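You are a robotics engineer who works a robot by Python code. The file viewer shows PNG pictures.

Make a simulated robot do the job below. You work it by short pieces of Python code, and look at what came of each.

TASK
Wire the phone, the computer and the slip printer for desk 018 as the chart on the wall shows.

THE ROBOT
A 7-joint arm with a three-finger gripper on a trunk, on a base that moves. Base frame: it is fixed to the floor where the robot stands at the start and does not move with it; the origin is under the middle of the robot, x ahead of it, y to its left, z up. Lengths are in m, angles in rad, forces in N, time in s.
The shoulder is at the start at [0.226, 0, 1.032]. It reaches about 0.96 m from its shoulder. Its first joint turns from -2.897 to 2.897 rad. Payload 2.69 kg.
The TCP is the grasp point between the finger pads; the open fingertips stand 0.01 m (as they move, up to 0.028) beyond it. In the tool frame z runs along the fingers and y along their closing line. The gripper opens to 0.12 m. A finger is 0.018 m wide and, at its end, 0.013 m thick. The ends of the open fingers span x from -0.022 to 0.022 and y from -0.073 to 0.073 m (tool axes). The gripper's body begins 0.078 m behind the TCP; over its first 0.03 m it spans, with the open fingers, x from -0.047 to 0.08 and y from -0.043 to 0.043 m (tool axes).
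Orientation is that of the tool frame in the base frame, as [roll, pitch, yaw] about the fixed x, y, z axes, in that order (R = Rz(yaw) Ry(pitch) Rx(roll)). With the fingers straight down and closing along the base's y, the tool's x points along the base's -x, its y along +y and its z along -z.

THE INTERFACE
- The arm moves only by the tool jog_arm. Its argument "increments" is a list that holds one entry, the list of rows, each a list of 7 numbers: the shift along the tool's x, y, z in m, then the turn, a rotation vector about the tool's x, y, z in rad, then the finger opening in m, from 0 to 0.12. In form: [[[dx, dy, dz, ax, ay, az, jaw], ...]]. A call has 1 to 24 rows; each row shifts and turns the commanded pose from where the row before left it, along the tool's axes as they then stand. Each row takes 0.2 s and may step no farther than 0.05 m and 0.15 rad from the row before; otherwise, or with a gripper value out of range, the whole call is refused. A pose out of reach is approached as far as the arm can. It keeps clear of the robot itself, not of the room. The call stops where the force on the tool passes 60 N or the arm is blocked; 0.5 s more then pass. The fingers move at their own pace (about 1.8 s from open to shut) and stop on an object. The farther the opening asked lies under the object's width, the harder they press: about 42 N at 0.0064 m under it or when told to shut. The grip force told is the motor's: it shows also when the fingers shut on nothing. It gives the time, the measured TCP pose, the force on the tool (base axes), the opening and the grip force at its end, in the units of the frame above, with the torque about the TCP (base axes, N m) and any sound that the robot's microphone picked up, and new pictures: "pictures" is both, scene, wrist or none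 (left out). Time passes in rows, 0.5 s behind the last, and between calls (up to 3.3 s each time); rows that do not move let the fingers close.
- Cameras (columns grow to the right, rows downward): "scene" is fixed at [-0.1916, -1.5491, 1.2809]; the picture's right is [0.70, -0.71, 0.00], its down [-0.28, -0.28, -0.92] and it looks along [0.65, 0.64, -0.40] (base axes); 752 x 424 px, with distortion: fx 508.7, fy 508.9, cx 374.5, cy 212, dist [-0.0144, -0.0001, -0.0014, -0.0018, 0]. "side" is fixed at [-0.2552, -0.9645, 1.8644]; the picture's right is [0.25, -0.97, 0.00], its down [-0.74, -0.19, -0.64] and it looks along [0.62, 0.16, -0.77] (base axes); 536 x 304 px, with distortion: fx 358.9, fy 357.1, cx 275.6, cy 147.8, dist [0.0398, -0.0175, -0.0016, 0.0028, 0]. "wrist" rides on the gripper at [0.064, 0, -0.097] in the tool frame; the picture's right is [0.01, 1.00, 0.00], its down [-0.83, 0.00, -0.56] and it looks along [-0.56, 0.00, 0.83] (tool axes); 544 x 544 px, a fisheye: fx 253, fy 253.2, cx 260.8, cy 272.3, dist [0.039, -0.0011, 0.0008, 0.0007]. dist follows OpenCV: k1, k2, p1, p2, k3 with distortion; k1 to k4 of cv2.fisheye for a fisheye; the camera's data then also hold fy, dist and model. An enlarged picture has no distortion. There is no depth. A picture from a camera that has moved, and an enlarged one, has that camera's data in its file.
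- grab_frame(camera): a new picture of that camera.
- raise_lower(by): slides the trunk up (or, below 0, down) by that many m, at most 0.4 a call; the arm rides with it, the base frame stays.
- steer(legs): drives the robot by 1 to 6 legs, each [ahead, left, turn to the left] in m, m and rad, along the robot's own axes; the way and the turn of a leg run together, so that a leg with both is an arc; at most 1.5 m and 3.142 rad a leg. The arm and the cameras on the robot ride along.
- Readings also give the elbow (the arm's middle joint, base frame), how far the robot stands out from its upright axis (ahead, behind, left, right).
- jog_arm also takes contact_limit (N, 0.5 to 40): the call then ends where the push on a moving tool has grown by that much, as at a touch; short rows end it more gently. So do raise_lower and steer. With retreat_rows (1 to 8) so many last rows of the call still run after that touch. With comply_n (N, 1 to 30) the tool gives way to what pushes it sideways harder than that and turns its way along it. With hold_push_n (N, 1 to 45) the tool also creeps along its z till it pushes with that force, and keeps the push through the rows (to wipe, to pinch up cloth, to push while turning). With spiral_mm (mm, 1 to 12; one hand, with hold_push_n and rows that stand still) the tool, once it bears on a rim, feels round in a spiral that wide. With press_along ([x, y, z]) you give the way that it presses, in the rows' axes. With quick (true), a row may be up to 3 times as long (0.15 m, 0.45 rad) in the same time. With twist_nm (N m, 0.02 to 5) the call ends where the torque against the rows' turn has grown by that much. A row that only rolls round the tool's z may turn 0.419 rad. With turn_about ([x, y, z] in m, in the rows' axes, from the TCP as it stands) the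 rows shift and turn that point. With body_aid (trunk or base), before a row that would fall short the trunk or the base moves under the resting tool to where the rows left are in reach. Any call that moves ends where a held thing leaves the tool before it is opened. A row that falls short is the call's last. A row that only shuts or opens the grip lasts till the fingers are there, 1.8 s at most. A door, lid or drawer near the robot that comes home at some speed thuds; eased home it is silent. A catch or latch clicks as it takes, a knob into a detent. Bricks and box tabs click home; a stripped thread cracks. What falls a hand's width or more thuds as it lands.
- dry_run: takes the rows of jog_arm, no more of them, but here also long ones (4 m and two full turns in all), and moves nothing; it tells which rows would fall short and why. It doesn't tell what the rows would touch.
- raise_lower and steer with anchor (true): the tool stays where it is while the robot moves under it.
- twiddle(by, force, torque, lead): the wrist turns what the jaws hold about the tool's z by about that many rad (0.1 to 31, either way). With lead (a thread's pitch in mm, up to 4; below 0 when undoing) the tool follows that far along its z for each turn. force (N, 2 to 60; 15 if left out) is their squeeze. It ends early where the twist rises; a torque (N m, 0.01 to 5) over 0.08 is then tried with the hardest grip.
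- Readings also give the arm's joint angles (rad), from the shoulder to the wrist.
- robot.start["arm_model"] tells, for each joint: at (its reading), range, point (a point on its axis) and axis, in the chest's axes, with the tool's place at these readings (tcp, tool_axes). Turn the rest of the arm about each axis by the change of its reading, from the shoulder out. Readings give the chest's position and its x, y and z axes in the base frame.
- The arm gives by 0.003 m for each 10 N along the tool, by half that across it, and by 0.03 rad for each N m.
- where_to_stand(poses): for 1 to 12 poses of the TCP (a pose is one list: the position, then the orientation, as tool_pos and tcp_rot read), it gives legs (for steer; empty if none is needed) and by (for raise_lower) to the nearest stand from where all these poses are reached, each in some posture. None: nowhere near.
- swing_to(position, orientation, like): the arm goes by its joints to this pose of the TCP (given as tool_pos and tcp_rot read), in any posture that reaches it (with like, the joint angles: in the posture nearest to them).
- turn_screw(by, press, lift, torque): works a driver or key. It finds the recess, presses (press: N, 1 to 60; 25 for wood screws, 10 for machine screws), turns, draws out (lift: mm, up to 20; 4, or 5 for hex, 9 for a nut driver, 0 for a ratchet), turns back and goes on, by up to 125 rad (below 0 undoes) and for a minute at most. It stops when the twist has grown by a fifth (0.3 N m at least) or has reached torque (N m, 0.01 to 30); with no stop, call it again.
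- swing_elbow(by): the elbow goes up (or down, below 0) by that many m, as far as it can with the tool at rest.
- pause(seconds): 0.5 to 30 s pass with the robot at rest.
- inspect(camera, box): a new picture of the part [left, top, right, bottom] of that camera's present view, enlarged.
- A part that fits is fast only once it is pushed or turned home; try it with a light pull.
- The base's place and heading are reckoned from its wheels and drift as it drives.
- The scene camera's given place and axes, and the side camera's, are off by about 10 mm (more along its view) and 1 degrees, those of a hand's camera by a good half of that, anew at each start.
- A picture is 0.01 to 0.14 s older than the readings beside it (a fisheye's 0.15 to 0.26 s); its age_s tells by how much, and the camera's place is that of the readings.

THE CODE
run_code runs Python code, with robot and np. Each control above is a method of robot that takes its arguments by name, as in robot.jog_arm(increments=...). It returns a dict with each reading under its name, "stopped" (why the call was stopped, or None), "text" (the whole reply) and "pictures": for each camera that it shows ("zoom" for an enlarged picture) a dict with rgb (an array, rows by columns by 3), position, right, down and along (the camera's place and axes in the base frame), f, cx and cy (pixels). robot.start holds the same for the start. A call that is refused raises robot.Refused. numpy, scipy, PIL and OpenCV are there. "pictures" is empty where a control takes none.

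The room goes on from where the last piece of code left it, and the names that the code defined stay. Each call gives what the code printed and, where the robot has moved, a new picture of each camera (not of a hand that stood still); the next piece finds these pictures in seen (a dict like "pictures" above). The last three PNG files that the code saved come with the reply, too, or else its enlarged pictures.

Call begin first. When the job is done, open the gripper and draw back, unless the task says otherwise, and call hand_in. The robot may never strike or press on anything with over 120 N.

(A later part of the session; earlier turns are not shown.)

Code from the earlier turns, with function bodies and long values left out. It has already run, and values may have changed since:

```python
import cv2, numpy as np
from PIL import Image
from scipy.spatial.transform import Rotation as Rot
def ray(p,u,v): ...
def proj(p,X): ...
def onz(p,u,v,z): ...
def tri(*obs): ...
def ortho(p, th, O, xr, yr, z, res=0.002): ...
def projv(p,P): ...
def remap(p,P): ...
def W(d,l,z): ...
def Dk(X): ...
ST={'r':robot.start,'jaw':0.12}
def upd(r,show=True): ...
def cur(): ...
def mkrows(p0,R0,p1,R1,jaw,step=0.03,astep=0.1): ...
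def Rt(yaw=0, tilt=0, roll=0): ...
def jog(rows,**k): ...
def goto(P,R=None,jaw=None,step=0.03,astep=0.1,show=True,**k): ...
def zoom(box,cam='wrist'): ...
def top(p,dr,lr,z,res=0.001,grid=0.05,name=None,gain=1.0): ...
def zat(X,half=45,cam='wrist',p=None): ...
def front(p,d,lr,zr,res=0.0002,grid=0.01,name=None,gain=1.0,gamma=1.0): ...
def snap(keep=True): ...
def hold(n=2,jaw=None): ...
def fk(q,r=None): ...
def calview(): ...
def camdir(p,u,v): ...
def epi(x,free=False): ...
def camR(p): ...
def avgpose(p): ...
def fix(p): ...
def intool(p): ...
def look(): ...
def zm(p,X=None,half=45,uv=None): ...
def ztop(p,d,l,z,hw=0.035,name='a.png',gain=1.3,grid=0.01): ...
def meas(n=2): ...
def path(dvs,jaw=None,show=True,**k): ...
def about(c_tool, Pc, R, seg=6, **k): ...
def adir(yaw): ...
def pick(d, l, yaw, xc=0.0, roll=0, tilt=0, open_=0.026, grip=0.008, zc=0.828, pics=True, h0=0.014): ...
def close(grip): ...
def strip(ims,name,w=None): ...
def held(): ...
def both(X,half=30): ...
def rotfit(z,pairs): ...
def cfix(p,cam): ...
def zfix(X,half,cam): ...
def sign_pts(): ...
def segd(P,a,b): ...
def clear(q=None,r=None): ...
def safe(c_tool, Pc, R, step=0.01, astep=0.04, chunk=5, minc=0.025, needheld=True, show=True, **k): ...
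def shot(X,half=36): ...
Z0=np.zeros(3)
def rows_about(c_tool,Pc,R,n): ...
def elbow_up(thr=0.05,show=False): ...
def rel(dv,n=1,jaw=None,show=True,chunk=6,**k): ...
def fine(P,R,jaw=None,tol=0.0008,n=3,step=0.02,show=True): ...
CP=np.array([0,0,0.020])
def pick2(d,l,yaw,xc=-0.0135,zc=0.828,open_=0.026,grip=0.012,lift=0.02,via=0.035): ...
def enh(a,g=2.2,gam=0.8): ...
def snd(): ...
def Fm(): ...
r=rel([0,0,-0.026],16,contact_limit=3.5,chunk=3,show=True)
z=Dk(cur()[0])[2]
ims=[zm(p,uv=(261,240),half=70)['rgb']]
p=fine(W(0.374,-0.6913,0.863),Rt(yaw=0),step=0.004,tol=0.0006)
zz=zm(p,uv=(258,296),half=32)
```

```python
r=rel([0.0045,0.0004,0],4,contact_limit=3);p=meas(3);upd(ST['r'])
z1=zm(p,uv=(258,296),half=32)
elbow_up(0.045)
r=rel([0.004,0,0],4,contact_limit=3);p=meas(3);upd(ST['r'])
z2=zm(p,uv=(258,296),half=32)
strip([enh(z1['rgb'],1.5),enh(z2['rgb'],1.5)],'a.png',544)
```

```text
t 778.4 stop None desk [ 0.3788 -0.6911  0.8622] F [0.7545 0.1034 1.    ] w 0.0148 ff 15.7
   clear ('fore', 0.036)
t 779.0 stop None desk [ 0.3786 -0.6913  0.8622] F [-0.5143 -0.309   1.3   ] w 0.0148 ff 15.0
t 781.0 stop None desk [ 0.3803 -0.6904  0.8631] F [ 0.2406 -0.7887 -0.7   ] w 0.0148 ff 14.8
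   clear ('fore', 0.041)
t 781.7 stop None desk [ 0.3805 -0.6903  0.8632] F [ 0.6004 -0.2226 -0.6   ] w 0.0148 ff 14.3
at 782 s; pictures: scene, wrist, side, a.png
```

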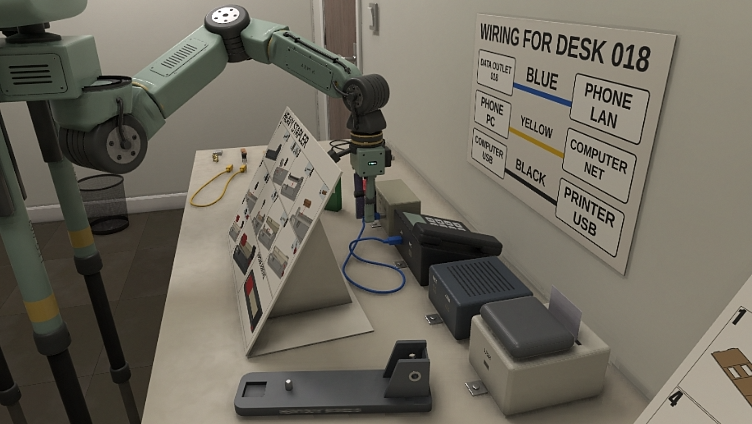

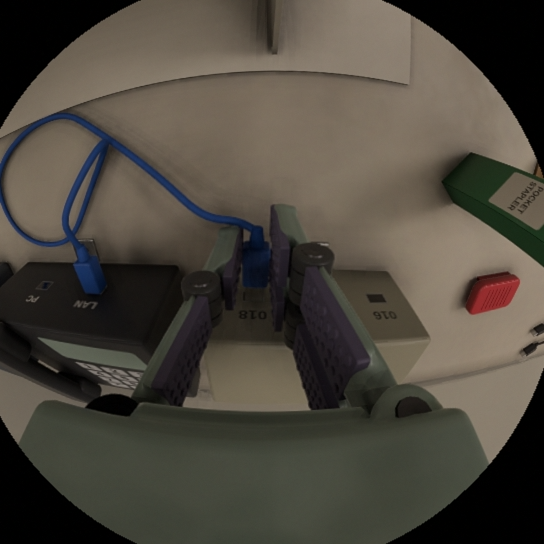

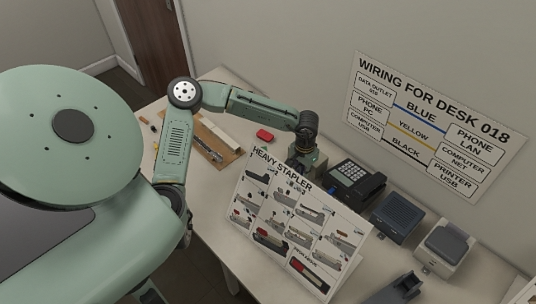

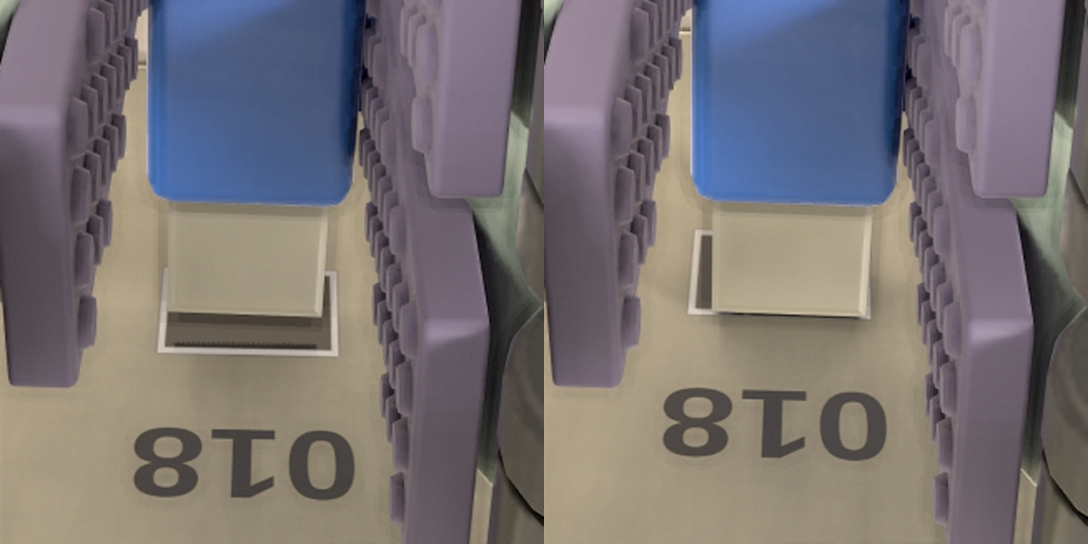

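```python
r=rel([0,-0.0008,-0.0016],1);p=meas(3);upd(ST['r'])
z1=zm(p,uv=(258,296),half=32)
r=rel([0.003,0,0],3,contact_limit=3);p=meas(3);upd(ST['r'])
z2=zm(p,uv=(258,296),half=32)
strip([enh(z1['rgb'],1.5),enh(z2['rgb'],1.5)],'a.png',544)
```

```text
t 782.3 stop None desk [ 0.3815 -0.6915  0.861 ] F [-0.2237  1.1489 -0.5   ] w 0.0148 ff 15.3
   clear ('fore', 0.037)
t 783.0 stop None desk [ 0.3817 -0.6916  0.8614] F [-0.8748  0.291   0.5   ] w 0.0148 ff 14.4
t 784.5 stop stopped in row 3: the force on the tool changed by as much as was asked; the commanded pose now lies on the row's line, as far along as the tool got desk [ 0.3835 -0.6905  0.8611] F [-0.532  0.497 -1.2  ] w 0.0148 ff 14.6
   clear ('fore', 0.033)
t 785.2 stop None desk [ 0.3835 -0.6905  0.8611] F [-0.0169 -0.3602  0.    ] w 0.0148 ff 15.2
at 785 s; pictures: scene, wrist, side, a.png
```

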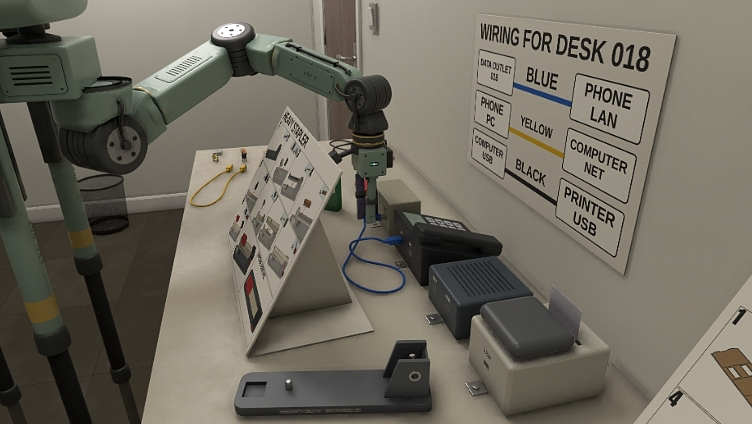

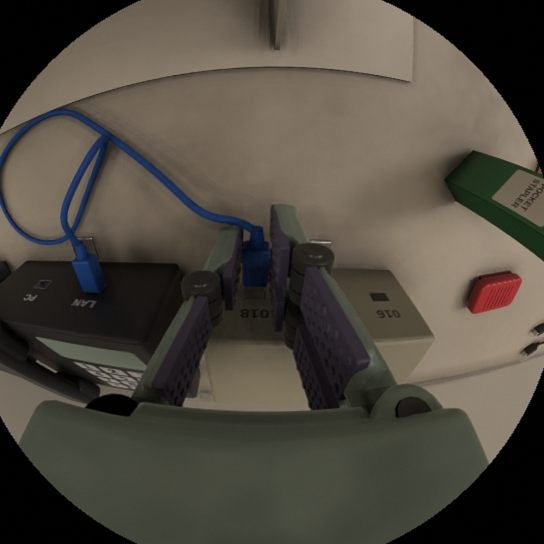

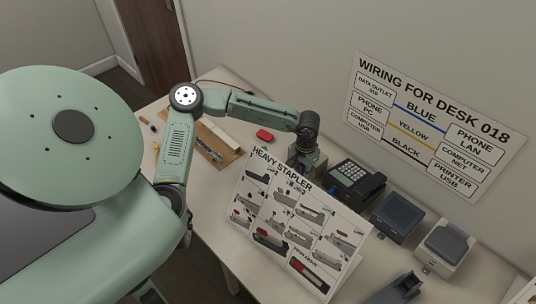

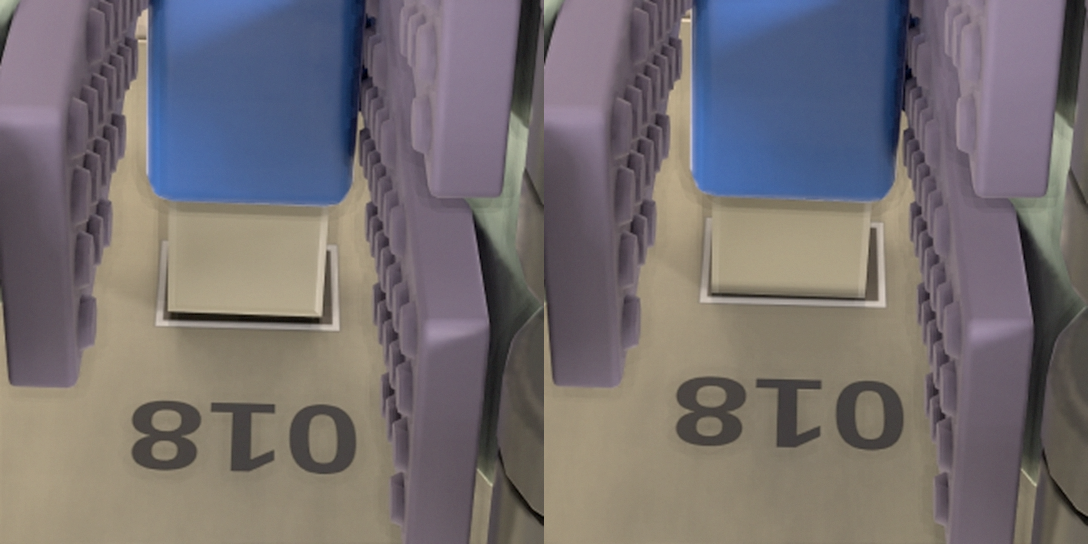

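```python
def pushin(yaw=-1.4,nmax=12,st=0.0016,fmax=17,uv=(258,296),g=1.5):
    a=adir(yaw);ims=[];heard=[]
    for k in range(nmax):
        F=Fm();c=np.array([0,F[1],F[2]]);c=np.sign(c)*np.maximum(np.abs(c)-0.8,0)*0.00025;c=np.clip(c,-0.0005,0.0005)
        r=rel(a*st+c,1,show=False);s=snd();stp=r['stopped'];hold(3);s+=snd()
        if min(clear()['fore'],clear()['elbow'])<0.028: elbow_up(0.045);hold(3);s+=snd()
        print(k,Dk(cur()[0]),Fm(),stp,s,ST['r']['width'],min(clear().values()))
        heard+=s
        if Fm()[0]<-fmax or stp or s or not held(): break
    p=look();Image.fromarray(enh(zm(p,uv=uv,half=32)['rgb'],g)).save('a.png')
    return heard
pushin()
```

```text
0 [ 0.3843 -0.6901  0.8606] [-2.8246  2.701   0.32  ] None [] 0.0148 0.032
1 [ 0.3845 -0.6908  0.8618] [-4.4722  1.9677  2.47  ] None [] 0.0148 0.031
2 [ 0.3868 -0.6909  0.8622] [-2.9568  0.3     0.55  ] None [] 0.0148 0.032
3 [ 0.3882 -0.6894  0.8598] [-5.5379  0.3824  0.63  ] None [] 0.0148 0.033
4 [ 0.3895 -0.6913  0.8606] [-8.3642  0.3874  1.    ] None [] 0.0148 0.033
5 [ 0.39   -0.6914  0.8607] [-10.3182   1.29     0.89  ] None [] 0.0148 0.033
6 [ 0.3901 -0.691   0.8615] [-12.4657   1.8546   1.2   ] None [] 0.0148 0.033
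7 [ 0.3937 -0.6903  0.8614] [-9.6263  0.1191  0.02  ] None ['heard: snap'] 0.0148 0.034
at 795 s; pictures: scene, wrist, side, a.png
```

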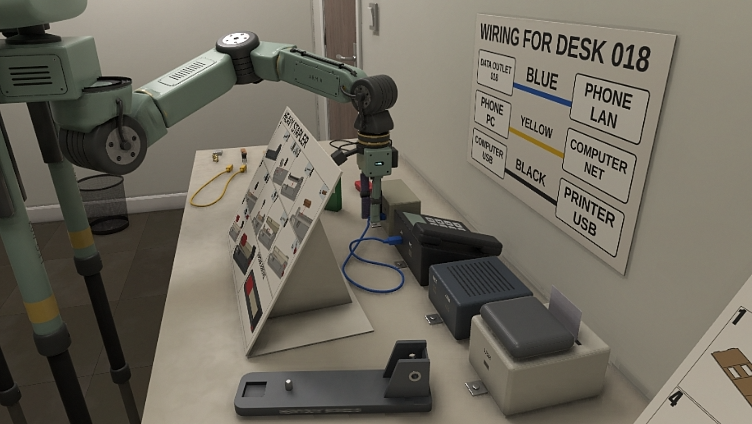

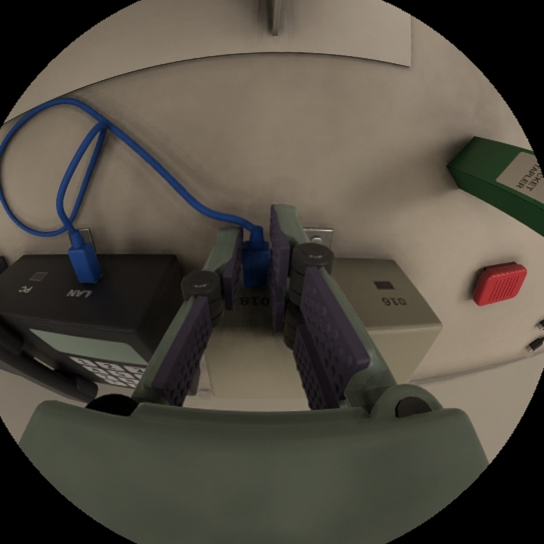

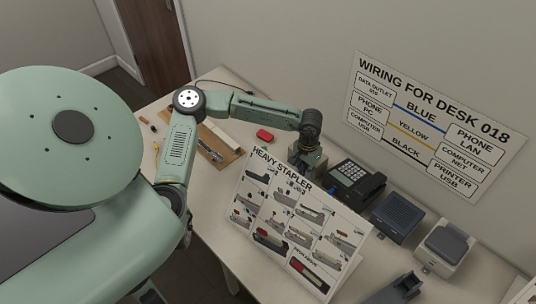

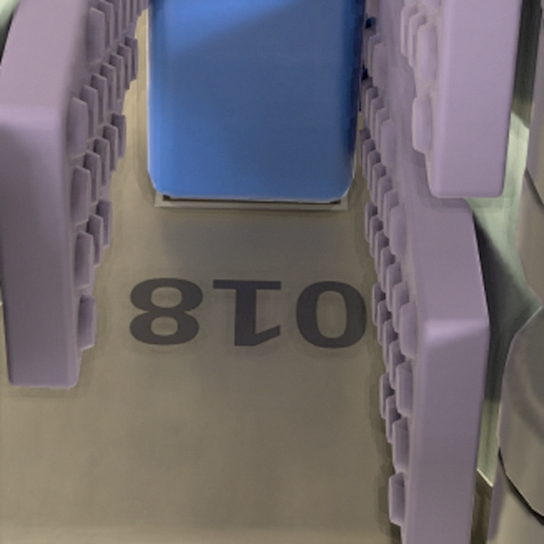

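```python
def seat_test(yaw=-1.4,pull=4.0,push=0.0014,uv=(258,296),g=1.5):
    a=adir(yaw);ims=[]
    rel(a*push,1,show=False);p=meas(3);print('push',Dk(p['P']),Fm(),snd());ims.append(enh(zm(p,uv=uv,half=32)['rgb'],g))
    for k in range(8):
        r=rel(-a*0.0012,1,show=False);s=snd();hold(3);print(k,Dk(cur()[0]),Fm(),s,snd())
        if Fm()[0]>pull: break
        if min(clear()['fore'],clear()['elbow'])<0.028: elbow_up(0.045)
    p=look();ims.append(enh(zm(p,uv=uv,half=32)['rgb'],g));strip(ims,'a.png',450)
    rel(a*0.0026,2,show=False);hold(3);print('rest',Fm())
seat_test()
hold(1,0.026);hold(3);upd(ST['r'])
rel([-0.004,0,0.02],4);rel([-0.006,0,0.02],3)
p=fine(W(0.372,-0.74,0.93),Rt(yaw=0),n=1,step=0.012)
top(p,(0.27,0.44),(-1.0,-0.64),0.808,res=0.0004,name='b.png')
```

```text
push [ 0.3945 -0.6902  0.8615] [-10.6124   0.0516   0.47  ] []
0 [ 0.3948 -0.6905  0.8615] [-8.8322  0.0596  0.69  ] [] []
1 [ 0.3947 -0.6905  0.8613] [-5.281   0.8284  0.28  ] [] []
2 [ 0.3947 -0.6905  0.8612] [-2.8303  0.9243  0.17  ] [] []
3 [ 0.3946 -0.6905  0.8612] [ 0.0035 -0.0446 -0.27  ] [] []
4 [ 0.3945 -0.6905  0.8611] [ 3.2115  1.1013 -0.43  ] [] []
5 [ 0.3945 -0.6905  0.861 ] [ 8.304  -0.1319 -2.94  ] [] []
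rest [ 0.609   2.4425 -1.67  ]
t 805.0 stop None desk [ 0.3938 -0.6915  0.8613] F [ 0.3087  0.0688 -0.2   ] w 0.0265 ff 0.0
t 806.2 stop None desk [ 0.3897 -0.6912  0.8812] F [ 0.3432 -0.3771  0.5   ] w 0.0265 ff 0.0
   clear ('fore', 0.04)
t 807.3 stop None desk [ 0.3845 -0.6896  0.901 ] F [0.5658 0.2233 0.9   ] w 0.0265 ff 0.3
   clear ('fore', 0.048)
fine [ 0.3702 -0.7401  0.9299] err [1.8394 0.0759 0.1304] [ 0.1929 -0.18   -0.2002] F [0.1079 0.1699 0.06  ] w 0.0265 ('cam', 0.036)
at 810 s; pictures: scene, wrist, side, a.png, b.png
```

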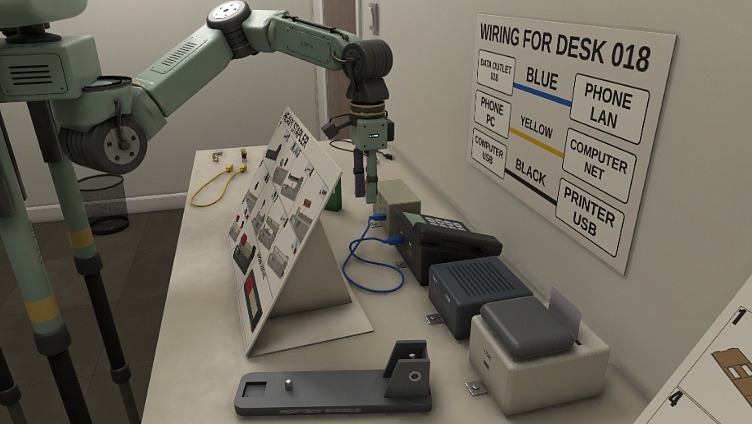

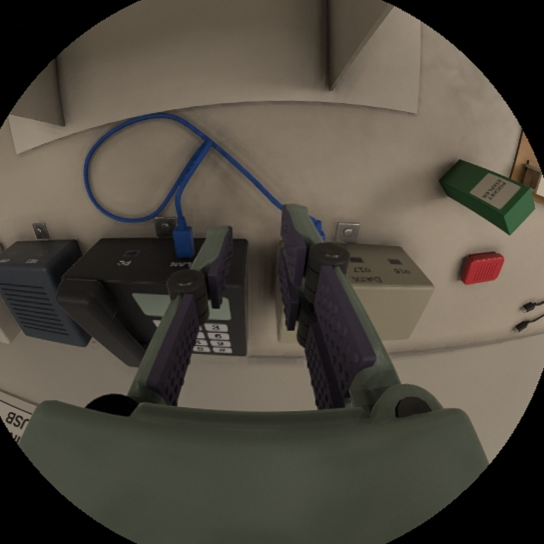

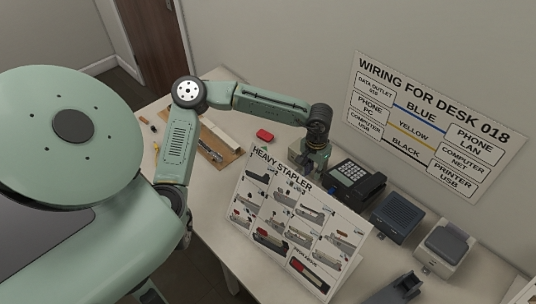

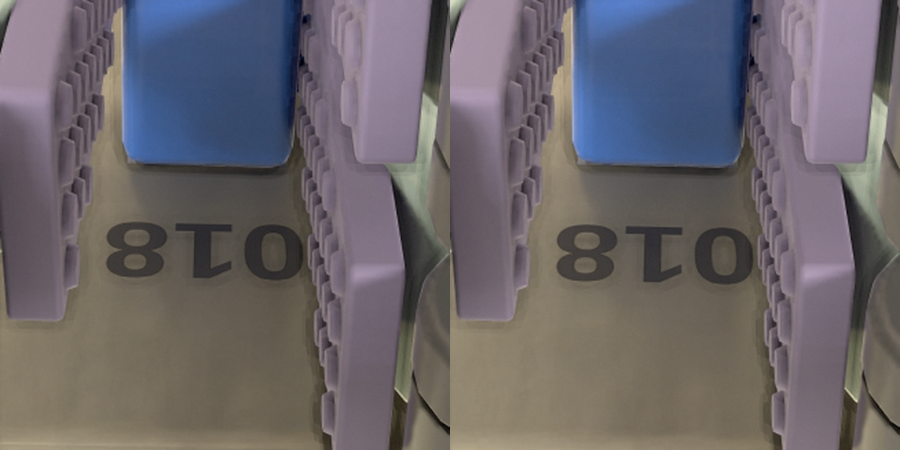

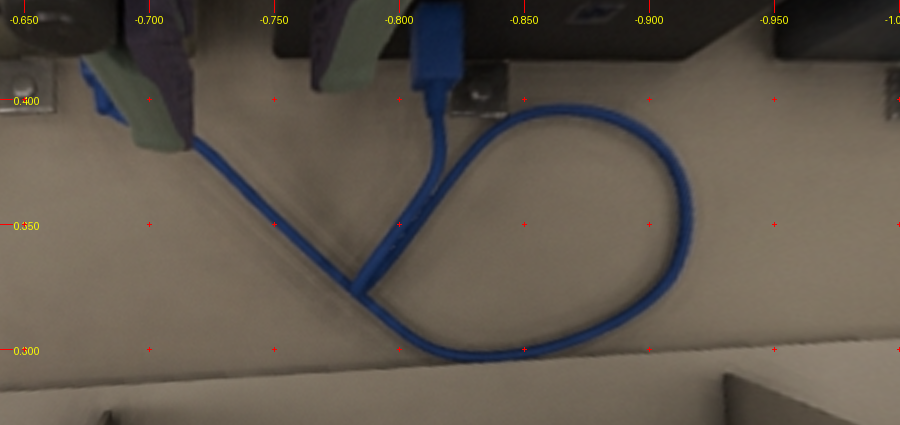

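```python
ok=safe(Z0,W(0.385,-0.70,1.00),Rt(yaw=0),step=0.02,needheld=False)
if ok: ok=safe(Z0,W(0.385,-0.62,1.13),Rt(yaw=0),step=0.02,needheld=False)
if ok: ok=safe(Z0,W(0.30,-0.48,1.13),Rt(yaw=30),step=0.025,needheld=False)
print(ST['r']['text'])
```

```text
at [ 0.386  -0.6988  1.0036] ang err 0.4 elbow [ 0.1541 -0.4269  1.1807] q [-0.801, 1.981, 1.382, 1.691, -2.005, -1.691, -0.946] w 0.0265 worst 0.055 {'upper': 0.164, 'elbow': 0.16, 'fore': 0.107, 'wrist': 0.16, 'hand': 0.081, 'cam': 0.055, 'fing': 0.099}
at [ 0.3831 -0.6211  1.128 ] ang err 0.4 elbow [ 0.1184 -0.4211  1.221 ] q [-0.897, 2.098, 1.23, 1.449, -2.091, -1.922, -0.738] w 0.0265 worst 0.101 {'upper': 0.196, 'elbow': 0.204, 'fore': 0.194, 'wrist': 0.269, 'hand': 0.148, 'cam': 0.155, 'fing': 0.11}
at [ 0.3011 -0.4817  1.1286] ang err 0.3 elbow [ 0.0072 -0.3396  1.1996] q [-1.314, 2.014, 1.061, 1.634, -2.091, -1.991, -1.065] w 0.0265 worst 0.088 {'upper': 0.228, 'elbow': 0.309, 'fore': 0.258, 'wrist': 0.271, 'hand': 0.15, 'cam': 0.166, 'fing': 0.112}
t: 818.1
tool_pos: [0.513, -0.645, 1.1286]
tcp_rot: [-3.139, 0.004, 3.122]
wrist_force: [-0.1, -0.2, 0.8]
wrist_torque: [0.06, -0.03, -0.01]
width: 0.0265
finger_force: 0.0
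joint angles: [-1.314, 2.014, 1.061, 1.634, -2.091, -1.991, -1.065]
elbow: [0.3343, -0.3718, 1.1996]
joints allow a turn about the tool's z of: [4.014, 0.0]
trunk travel left (down, up): [-0.608, 0.005]
robot x, y, heading: [-0.1077, -0.462, -0.539]
stands out: [0.676, 0.306, 0.372, 0.306]
chest position: [0.0035, -0.5241, 1.0305]
chest axes: [[0.86, -0.5103, -0.0001], [0.5103, 0.86, 0.0], [0.0001, 0.0, 1.0]]
at 818 s; pictures: scene, wrist, side
```

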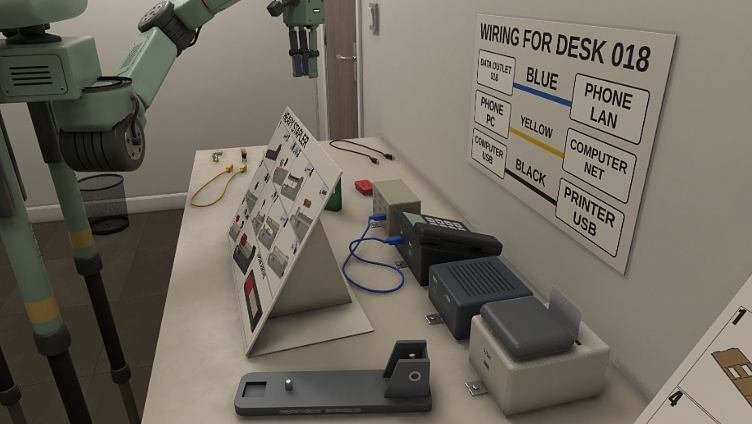

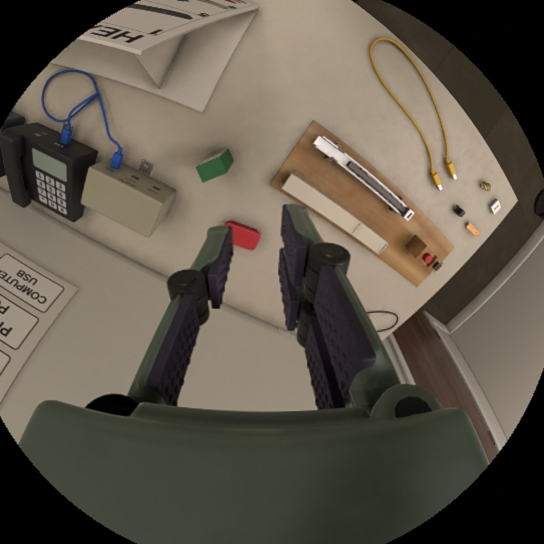

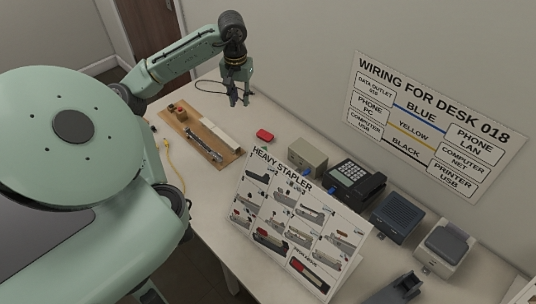

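```python
print([j['range'] for j in robot.start['arm_model']['joints']] if 'joints' in robot.start['arm_model'] else robot.start['arm_model'])
r=upd(robot.steer(legs=[[0,0.2,0]]));print(Dk([*r['robot x, y, heading'][:2],0]),r['robot x, y, heading'])
ok=safe(Z0,W(0.17,-0.22,1.0),Rt(yaw=70),step=0.025,needheld=False)
p=meas(2)
top(p,(0.0,0.24),(-0.52,-0.02),0.812,res=0.0005,name='a.png')
```

```text
{'at': [-1.17932, 2.07397, 1.17478, 1.71496, -2.1471, -1.83818, -0.71925], 'range': [[-2.86234, 2.86234], [-1.15192, 2.16421], [-2.56563, 2.56563], [0.03491, 2.56563], [-2.86234, 2.86234], [-2.00713, 2.00713], [-3.00197, 3.00197]], 'point': [[0.1, 0.0, 0.1], [0.1, 0.0, 0.0], [0.1361, 0.0875, 0.0521], [0.2479, 0.273, 0.1855], [0.3471, 0.2255, 0.2346], [0.5248, 0.0701, 0.2995], [0.5249, 0.0701, 0.2295]], 'axis': [[0.0, 0.0, -1.0], [0.9244, -0.3815, 0.0], [0.3342, 0.8098, 0.4822], [0.5262, 0.2641, -0.8083], [0.7258, -0.6348, 0.2651], [-0.6583, -0.7528, -0.0004], [0.0009, -0.0003, -1.0]], 'slides': [False, False, False, False, False, False, False], 'tcp': [0.525, 0.0701, 0.0641], 'tool_axes': [[-1.0, -0.0007, -0.0009], [-0.0007, 1.0, -0.0003], [0.0009, -0.0003, -1.0]]}
t 820.5 stop None desk [ 0.302  -0.2823  1.1292] F [ 0.8402  0.1549 -0.7   ] w 0.0265 ff 0.0
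[-0.3209 -0.4419  0.    ] [0.0004, -0.2905, -0.536]
at [ 0.1701 -0.2191  1.0003] ang err 0.2 elbow [-0.1573 -0.1037  1.1414] q [-1.834, 1.838, 1.107, 2.155, -2.056, -1.787, -1.653] w 0.0265 worst 0.274 {'upper': 0.275, 'elbow': 0.564, 'fore': 0.384, 'wrist': 0.37, 'hand': 0.339, 'cam': 0.317, 'fing': 0.353}
at 826 s; pictures: scene, wrist, side, a.png
```

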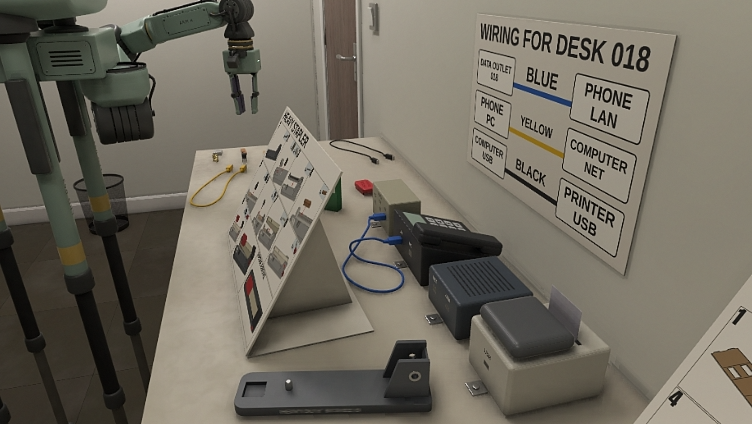

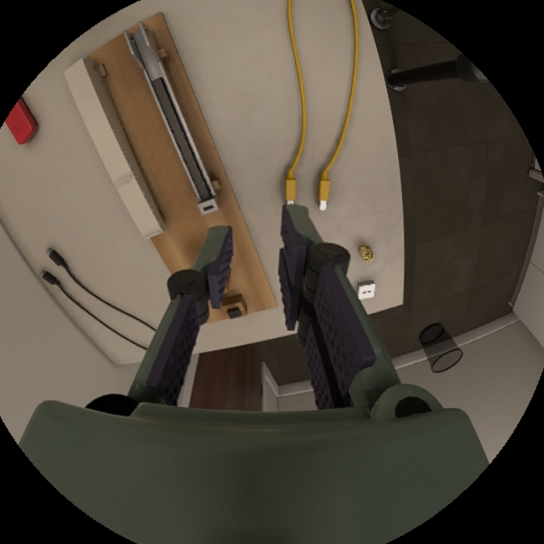

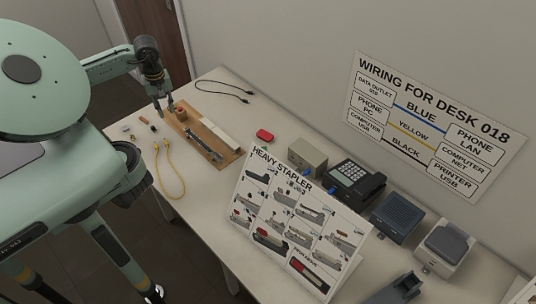

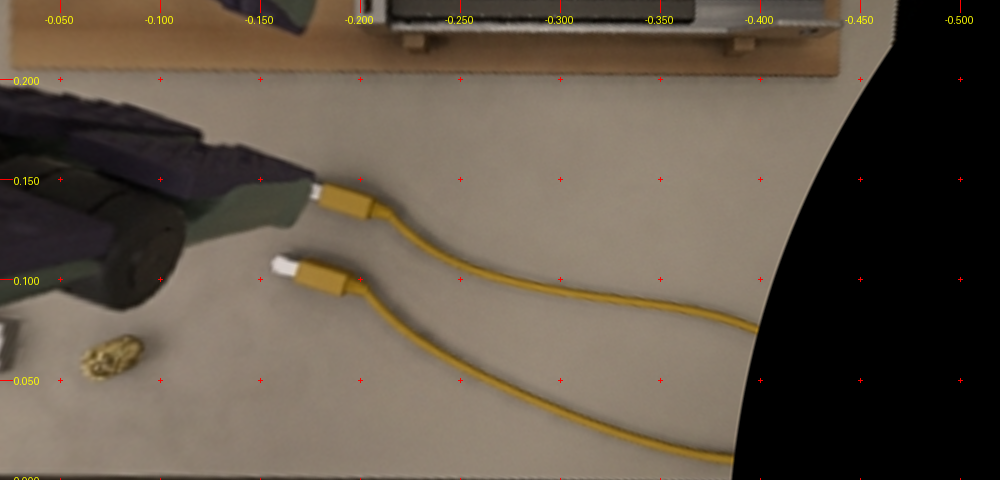

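```python
hold(2,0.024)
p=fine(W(0.102,-0.180,0.865),Rt(yaw=74),n=2,step=0.015)
ztop(p,0.102,-0.180,0.819,0.035,'a.png')
Image.fromarray(zm(p,uv=(261,220),half=70)['rgb']).save('b.png')
```

```text
fine [ 0.1013 -0.1788  0.8652] err [ 0.7474 -1.1525 -0.2009] [ 0.0697  0.1648 -0.0793] F [-0.0392 -0.4202 -0.15  ] w 0.024 ('upper', 0.272)
at 833 s; pictures: scene, wrist, side, a.png, b.png
```

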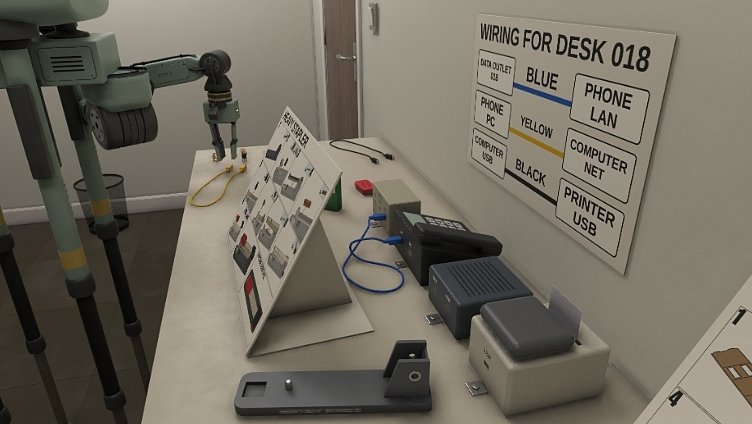

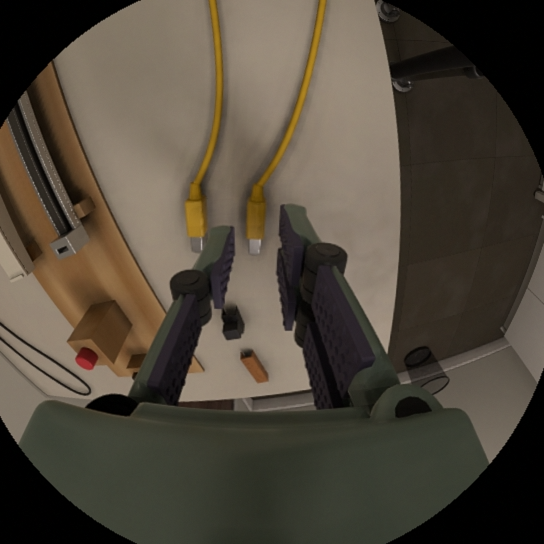

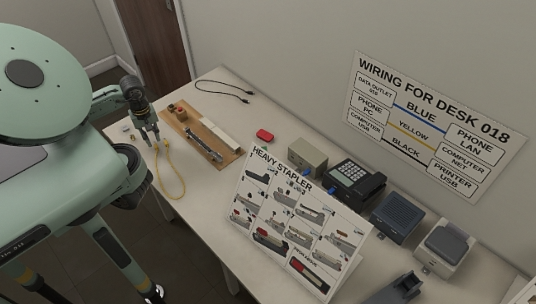

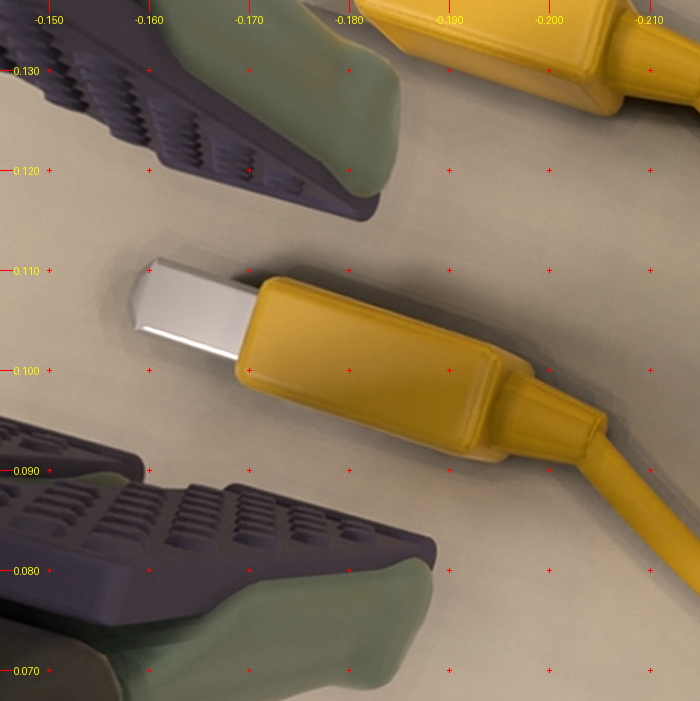

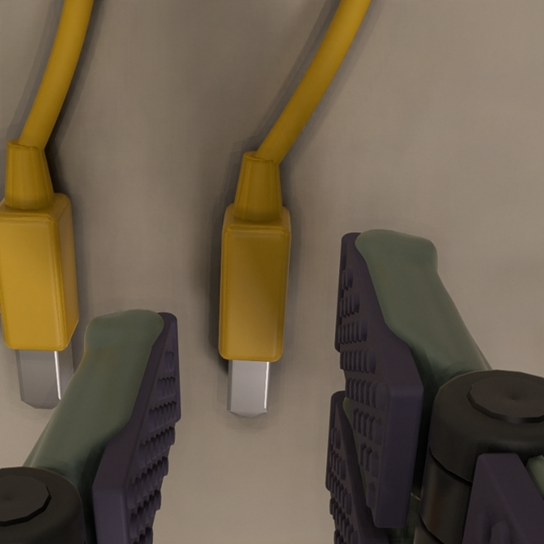

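```python
print(pick2(0.1007,-0.1818,72,xc=0.0,open_=0.024,grip=0.008,lift=0.03,via=0))
```

```text
fine [ 0.1    -0.1816  0.8427] err [ 0.6739 -0.2384  0.3035] [ 0.1393  0.1093 -0.1145] F [0.1783 0.0138 0.11  ] w 0.024 ('upper', 0.266)
touch z 0.8292999999999999 stopped in row 3: the force on the tool changed by as much as was asked; the commanded pose now lies on the row's line, as far along as the tool got
t 839.7 stop None desk [ 0.1016 -0.1828  0.8293] F [ 0.4117 -0.1026  0.3   ] w 0.0121 ff 23.1
t 841.9 stop None desk [ 0.1025 -0.1817  0.8593] F [ 0.2744 -0.0684  0.5   ] w 0.0121 ff 23.2
   clear ('upper', 0.268)
t 842.5 stop None desk [ 0.1025 -0.1817  0.8589] F [ 0.1884  0.4632 -1.2   ] w 0.0121 ff 23.4
True
at 843 s; pictures: scene, wrist, side, a.png
```

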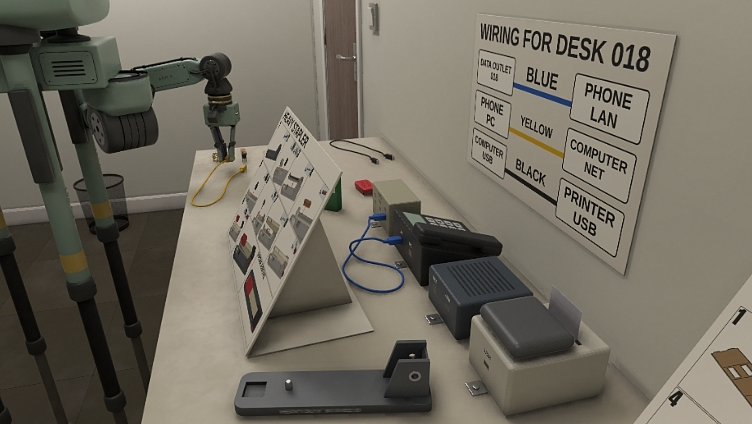

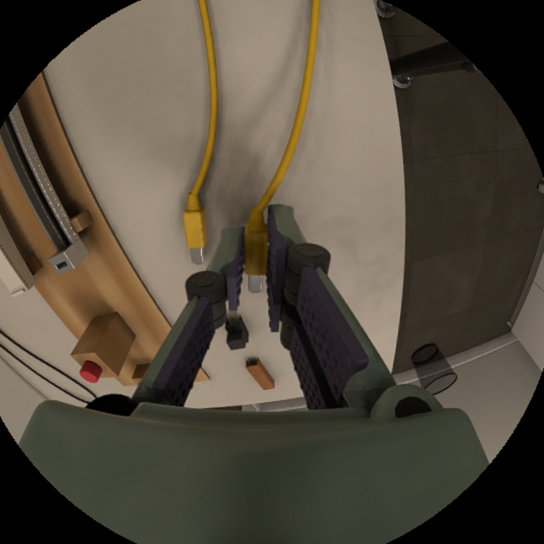

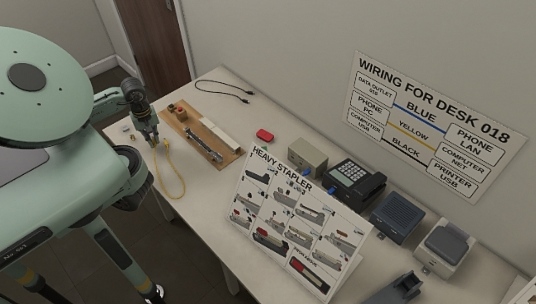

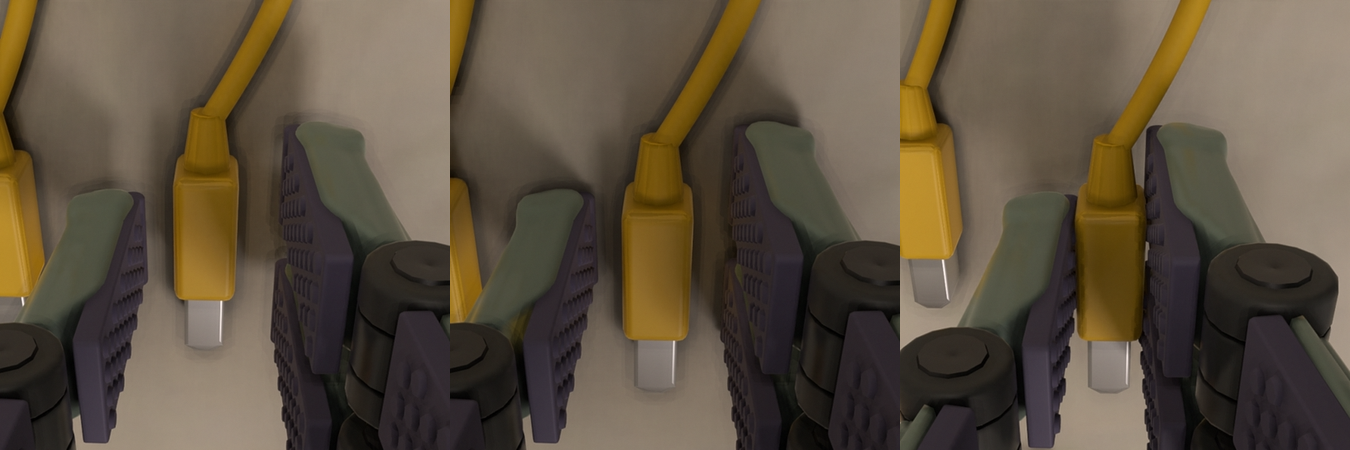

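```python
def plan(wps,c=CP,n=4):
    p0,R0=cur();rows=[]
    for Pc,R in wps:
        c0=p0+R0@c;rv=Rot.from_matrix(R0.T@R).as_rotvec();pp,Rp=p0,R0
        for i in range(1,n+1):
            Ri=R0@Rot.from_rotvec(rv*i/n).as_matrix();pi=c0+(Pc-c0)*i/n-Ri@c
            rows.append([*map(float,Rp.T@(pi-pp)),*map(float,Rot.from_matrix(Rp.T@Ri).as_rotvec()),ST['jaw']]);pp,Rp=pi,Ri
        p0,R0=pp,Rp
    return robot.dry_run(increments=[rows])['text']
for yw in (72,50,30):
    print(yw,plan([(W(0.12,-0.24,1.0),Rt(yaw=72,tilt=15)),(W(0.13,-0.26,1.2),Rt(yaw=(72+yw)/2,tilt=50)),(W(0.14,-0.26,1.4),Rt(yaw=yw,tilt=85)),(W(0.14,-0.26,1.48),Rt(yaw=yw,tilt=90))]))
```

```text
72 would fall short: row 6, 7, 8, 9, 10, 11, 12, 13, 14, 15, 16 (row 6: the arm would meet the robot's body; short by 0.043 m and 0.122 rad; another posture of the arm reaches the last pose; with body_aid the robot looks for a place from which the rows are in reach)
50 would fall short: row 6, 7, 8, 9, 10, 11, 12, 13, 14, 15, 16 (row 6: the arm would meet the robot's body; short by 0.028 m and 0.105 rad; another posture of the arm reaches the last pose; with body_aid the robot looks for a place from which the rows are in reach)
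30 would fall short: row 6, 7, 8, 9, 10, 11, 12, 13, 14, 15, 16 (row 6: the arm would meet the robot's body; short by 0.012 m and 0.052 rad; no clear posture reaches the last pose from here; it does with the base 0.0 m ahead and 0.1 to the left; it does with the tool turned by [0.0, 0.0, 0.262] rad about the base axes; with body_aid the robot looks for a place from which the rows are in reach)
at 843 s; pictures: scene, wrist, side
```

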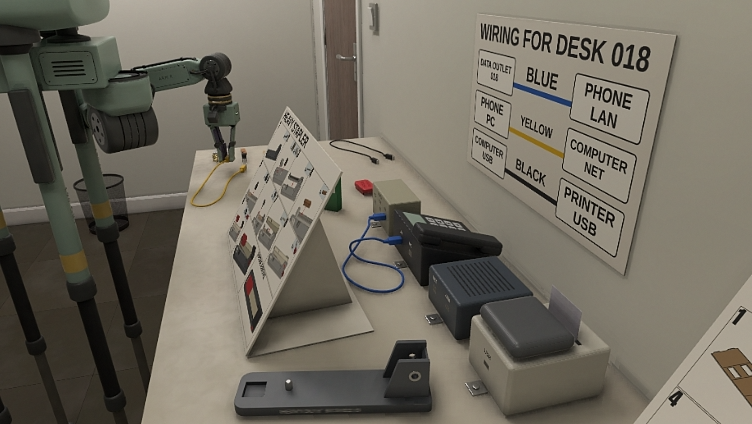

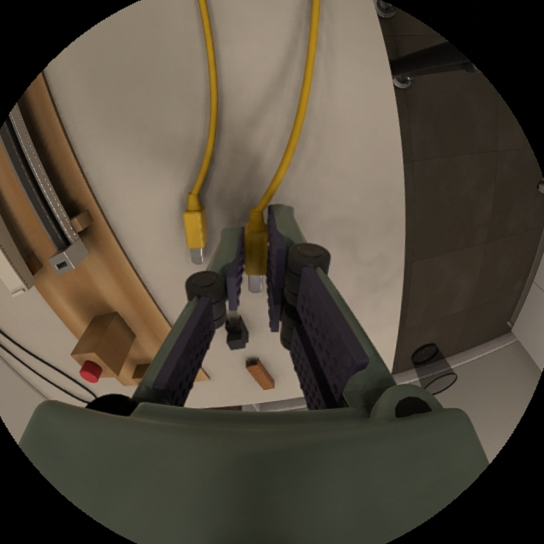

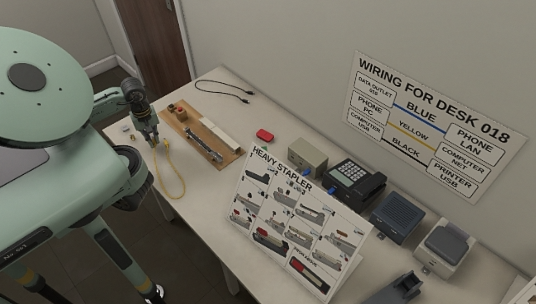

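```python
ok=safe(CP,W(0.115,-0.23,0.95),Rt(yaw=60,tilt=5),step=0.015)
r=upd(robot.steer(legs=[[-0.25,0.05,0]],anchor=True));print(Dk([*r['robot x, y, heading'][:2],0]),r['robot x, y, heading'])
for yw in (50,30,10):
    print(yw,plan([(W(0.12,-0.24,1.05),Rt(yaw=55,tilt=20)),(W(0.13,-0.26,1.2),Rt(yaw=(55+yw)/2,tilt=50)),(W(0.14,-0.26,1.4),Rt(yaw=yw,tilt=85)),(W(0.14,-0.26,1.48),Rt(yaw=yw,tilt=90))]))
```

```text
at [ 0.1142 -0.2318  0.9495] ang err 0.4 elbow [-0.2228 -0.1167  1.1186] q [-2.021, 1.787, 1.037, 2.391, -2.028, -1.745, -1.501] w 0.0121 worst 0.271 {'upper': 0.272, 'elbow': 0.582, 'fore': 0.363, 'wrist': 0.349, 'hand': 0.33, 'cam': 0.319, 'fing': 0.344}
t 850.7 stop None desk [ 0.1164 -0.2318  0.969 ] F [ 0.2744 -0.0684 -0.6   ] w 0.0121 ff 23.1
[-0.5717 -0.3962  0.    ] [-0.1911, -0.1222, -0.54]
50 would fall short: row 9, 10, 11, 12, 13, 14, 15, 16 (row 9: joint 2, 6 at its end (1 is at the shoulder); short by 0.036 m and 0.105 rad; another posture of the arm reaches the last pose; with body_aid the robot looks for a place from which the rows are in reach)
30 every row is in reach
10 every row is in reach
at 851 s; pictures: scene, wrist, side
```

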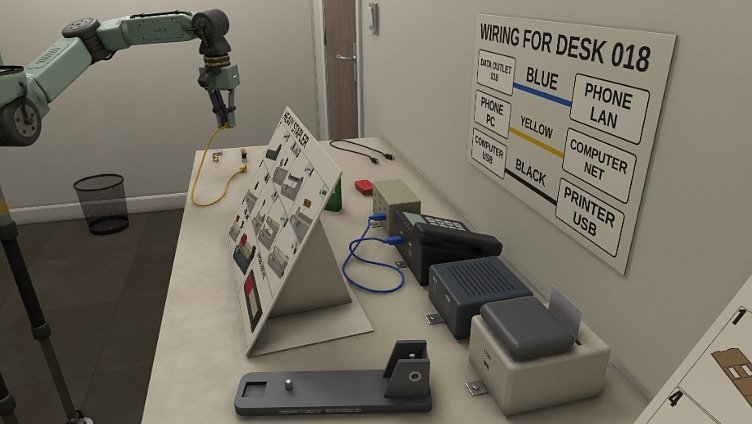

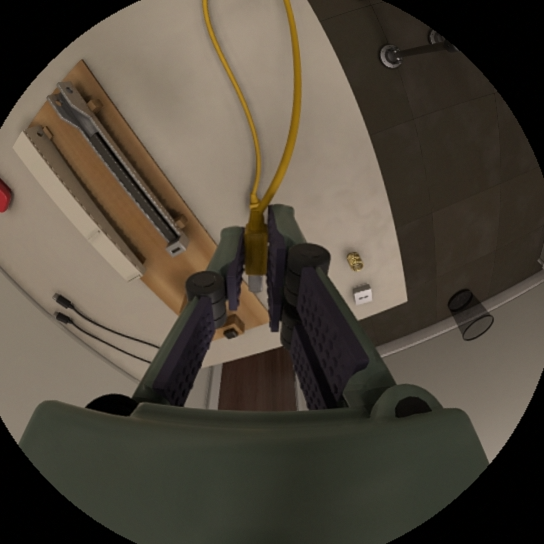

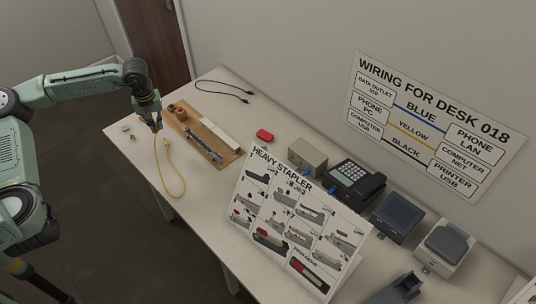

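```python
ims=[]
for Pc,R in [(W(0.12,-0.24,1.05),Rt(yaw=50,tilt=20)),(W(0.13,-0.24,1.2),Rt(yaw=35,tilt=50)),(W(0.13,-0.235,1.33),Rt(yaw=22,tilt=78))]:
    ok=safe(CP,Pc,R,step=0.012,astep=0.04,chunk=12)
    if not ok: break
```

```text
at [ 0.1193 -0.2409  1.0487] ang err 0.3 elbow [-0.2195 -0.1013  1.2014] q [-1.264, 2.037, 1.201, 1.84, -1.773, -1.759, -1.524] w 0.0121 worst 0.325 {'upper': 0.487, 'elbow': 0.619, 'fore': 0.37, 'wrist': 0.356, 'hand': 0.325, 'cam': 0.328, 'fing': 0.343}
at [ 0.1302 -0.2408  1.1997] ang err 0.4 elbow [-0.2351 -0.0953  1.2077] q [-1.293, 2.021, 0.869, 1.951, -1.395, -1.819, -1.278] w 0.0121 worst 0.356 {'upper': 0.488, 'elbow': 0.633, 'fore': 0.436, 'wrist': 0.422, 'hand': 0.367, 'cam': 0.378, 'fing': 0.374}
at [ 0.1305 -0.2339  1.3299] ang err 0.4 elbow [-0.2734 -0.0798  1.1893] q [-1.41, 1.948, 0.672, 2.051, -1.1, -1.55, -1.052] w 0.0121 worst 0.423 {'upper': 0.487, 'elbow': 0.664, 'fore': 0.501, 'wrist': 0.487, 'hand': 0.433, 'cam': 0.436, 'fing': 0.437}
at 861 s; pictures: scene, wrist, side
```

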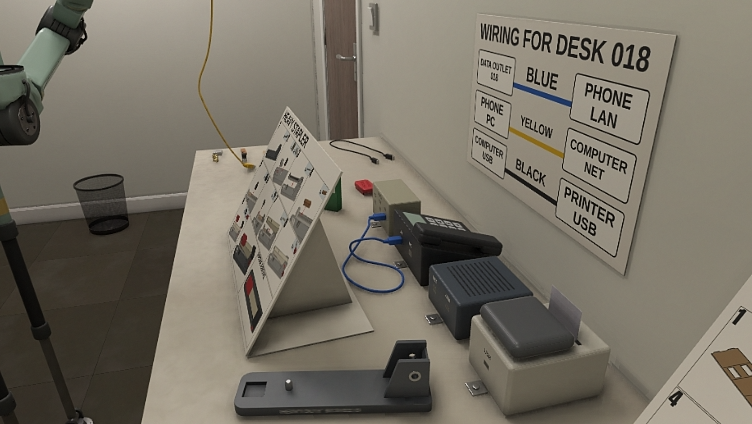

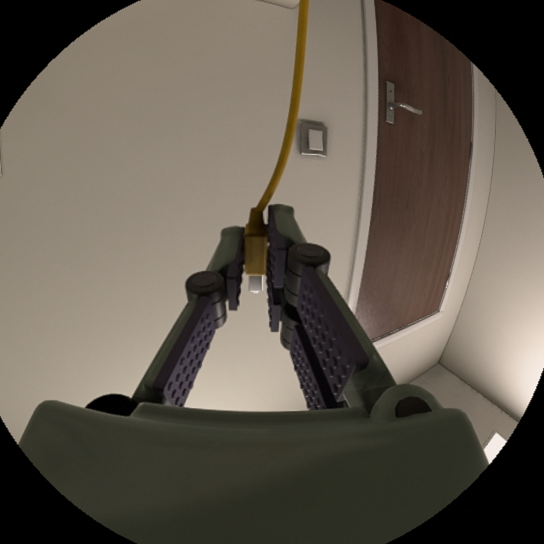

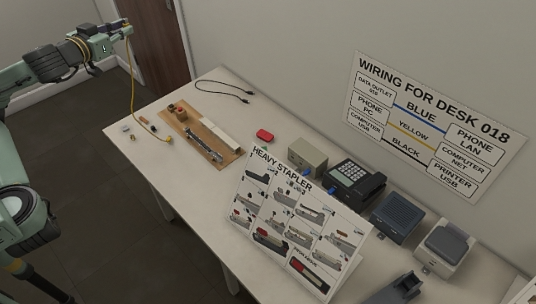

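```python
a=zfix(W(0.15,-0.24,0.82),30,'scene');b=zfix(W(0.15,-0.24,0.82),25,'side')
print(a['rgb'].shape,b['rgb'].shape)
Image.fromarray(a['rgb']).save('a.png');Image.fromarray(b['rgb']).save('b.png')
top(b,(0.05,0.25),(-0.35,-0.12),0.812,res=0.0004,name='c.png')
```

```text
(421, 752, 3) (306, 536, 3)
at 862 s; pictures: a.png, b.png, c.png
```

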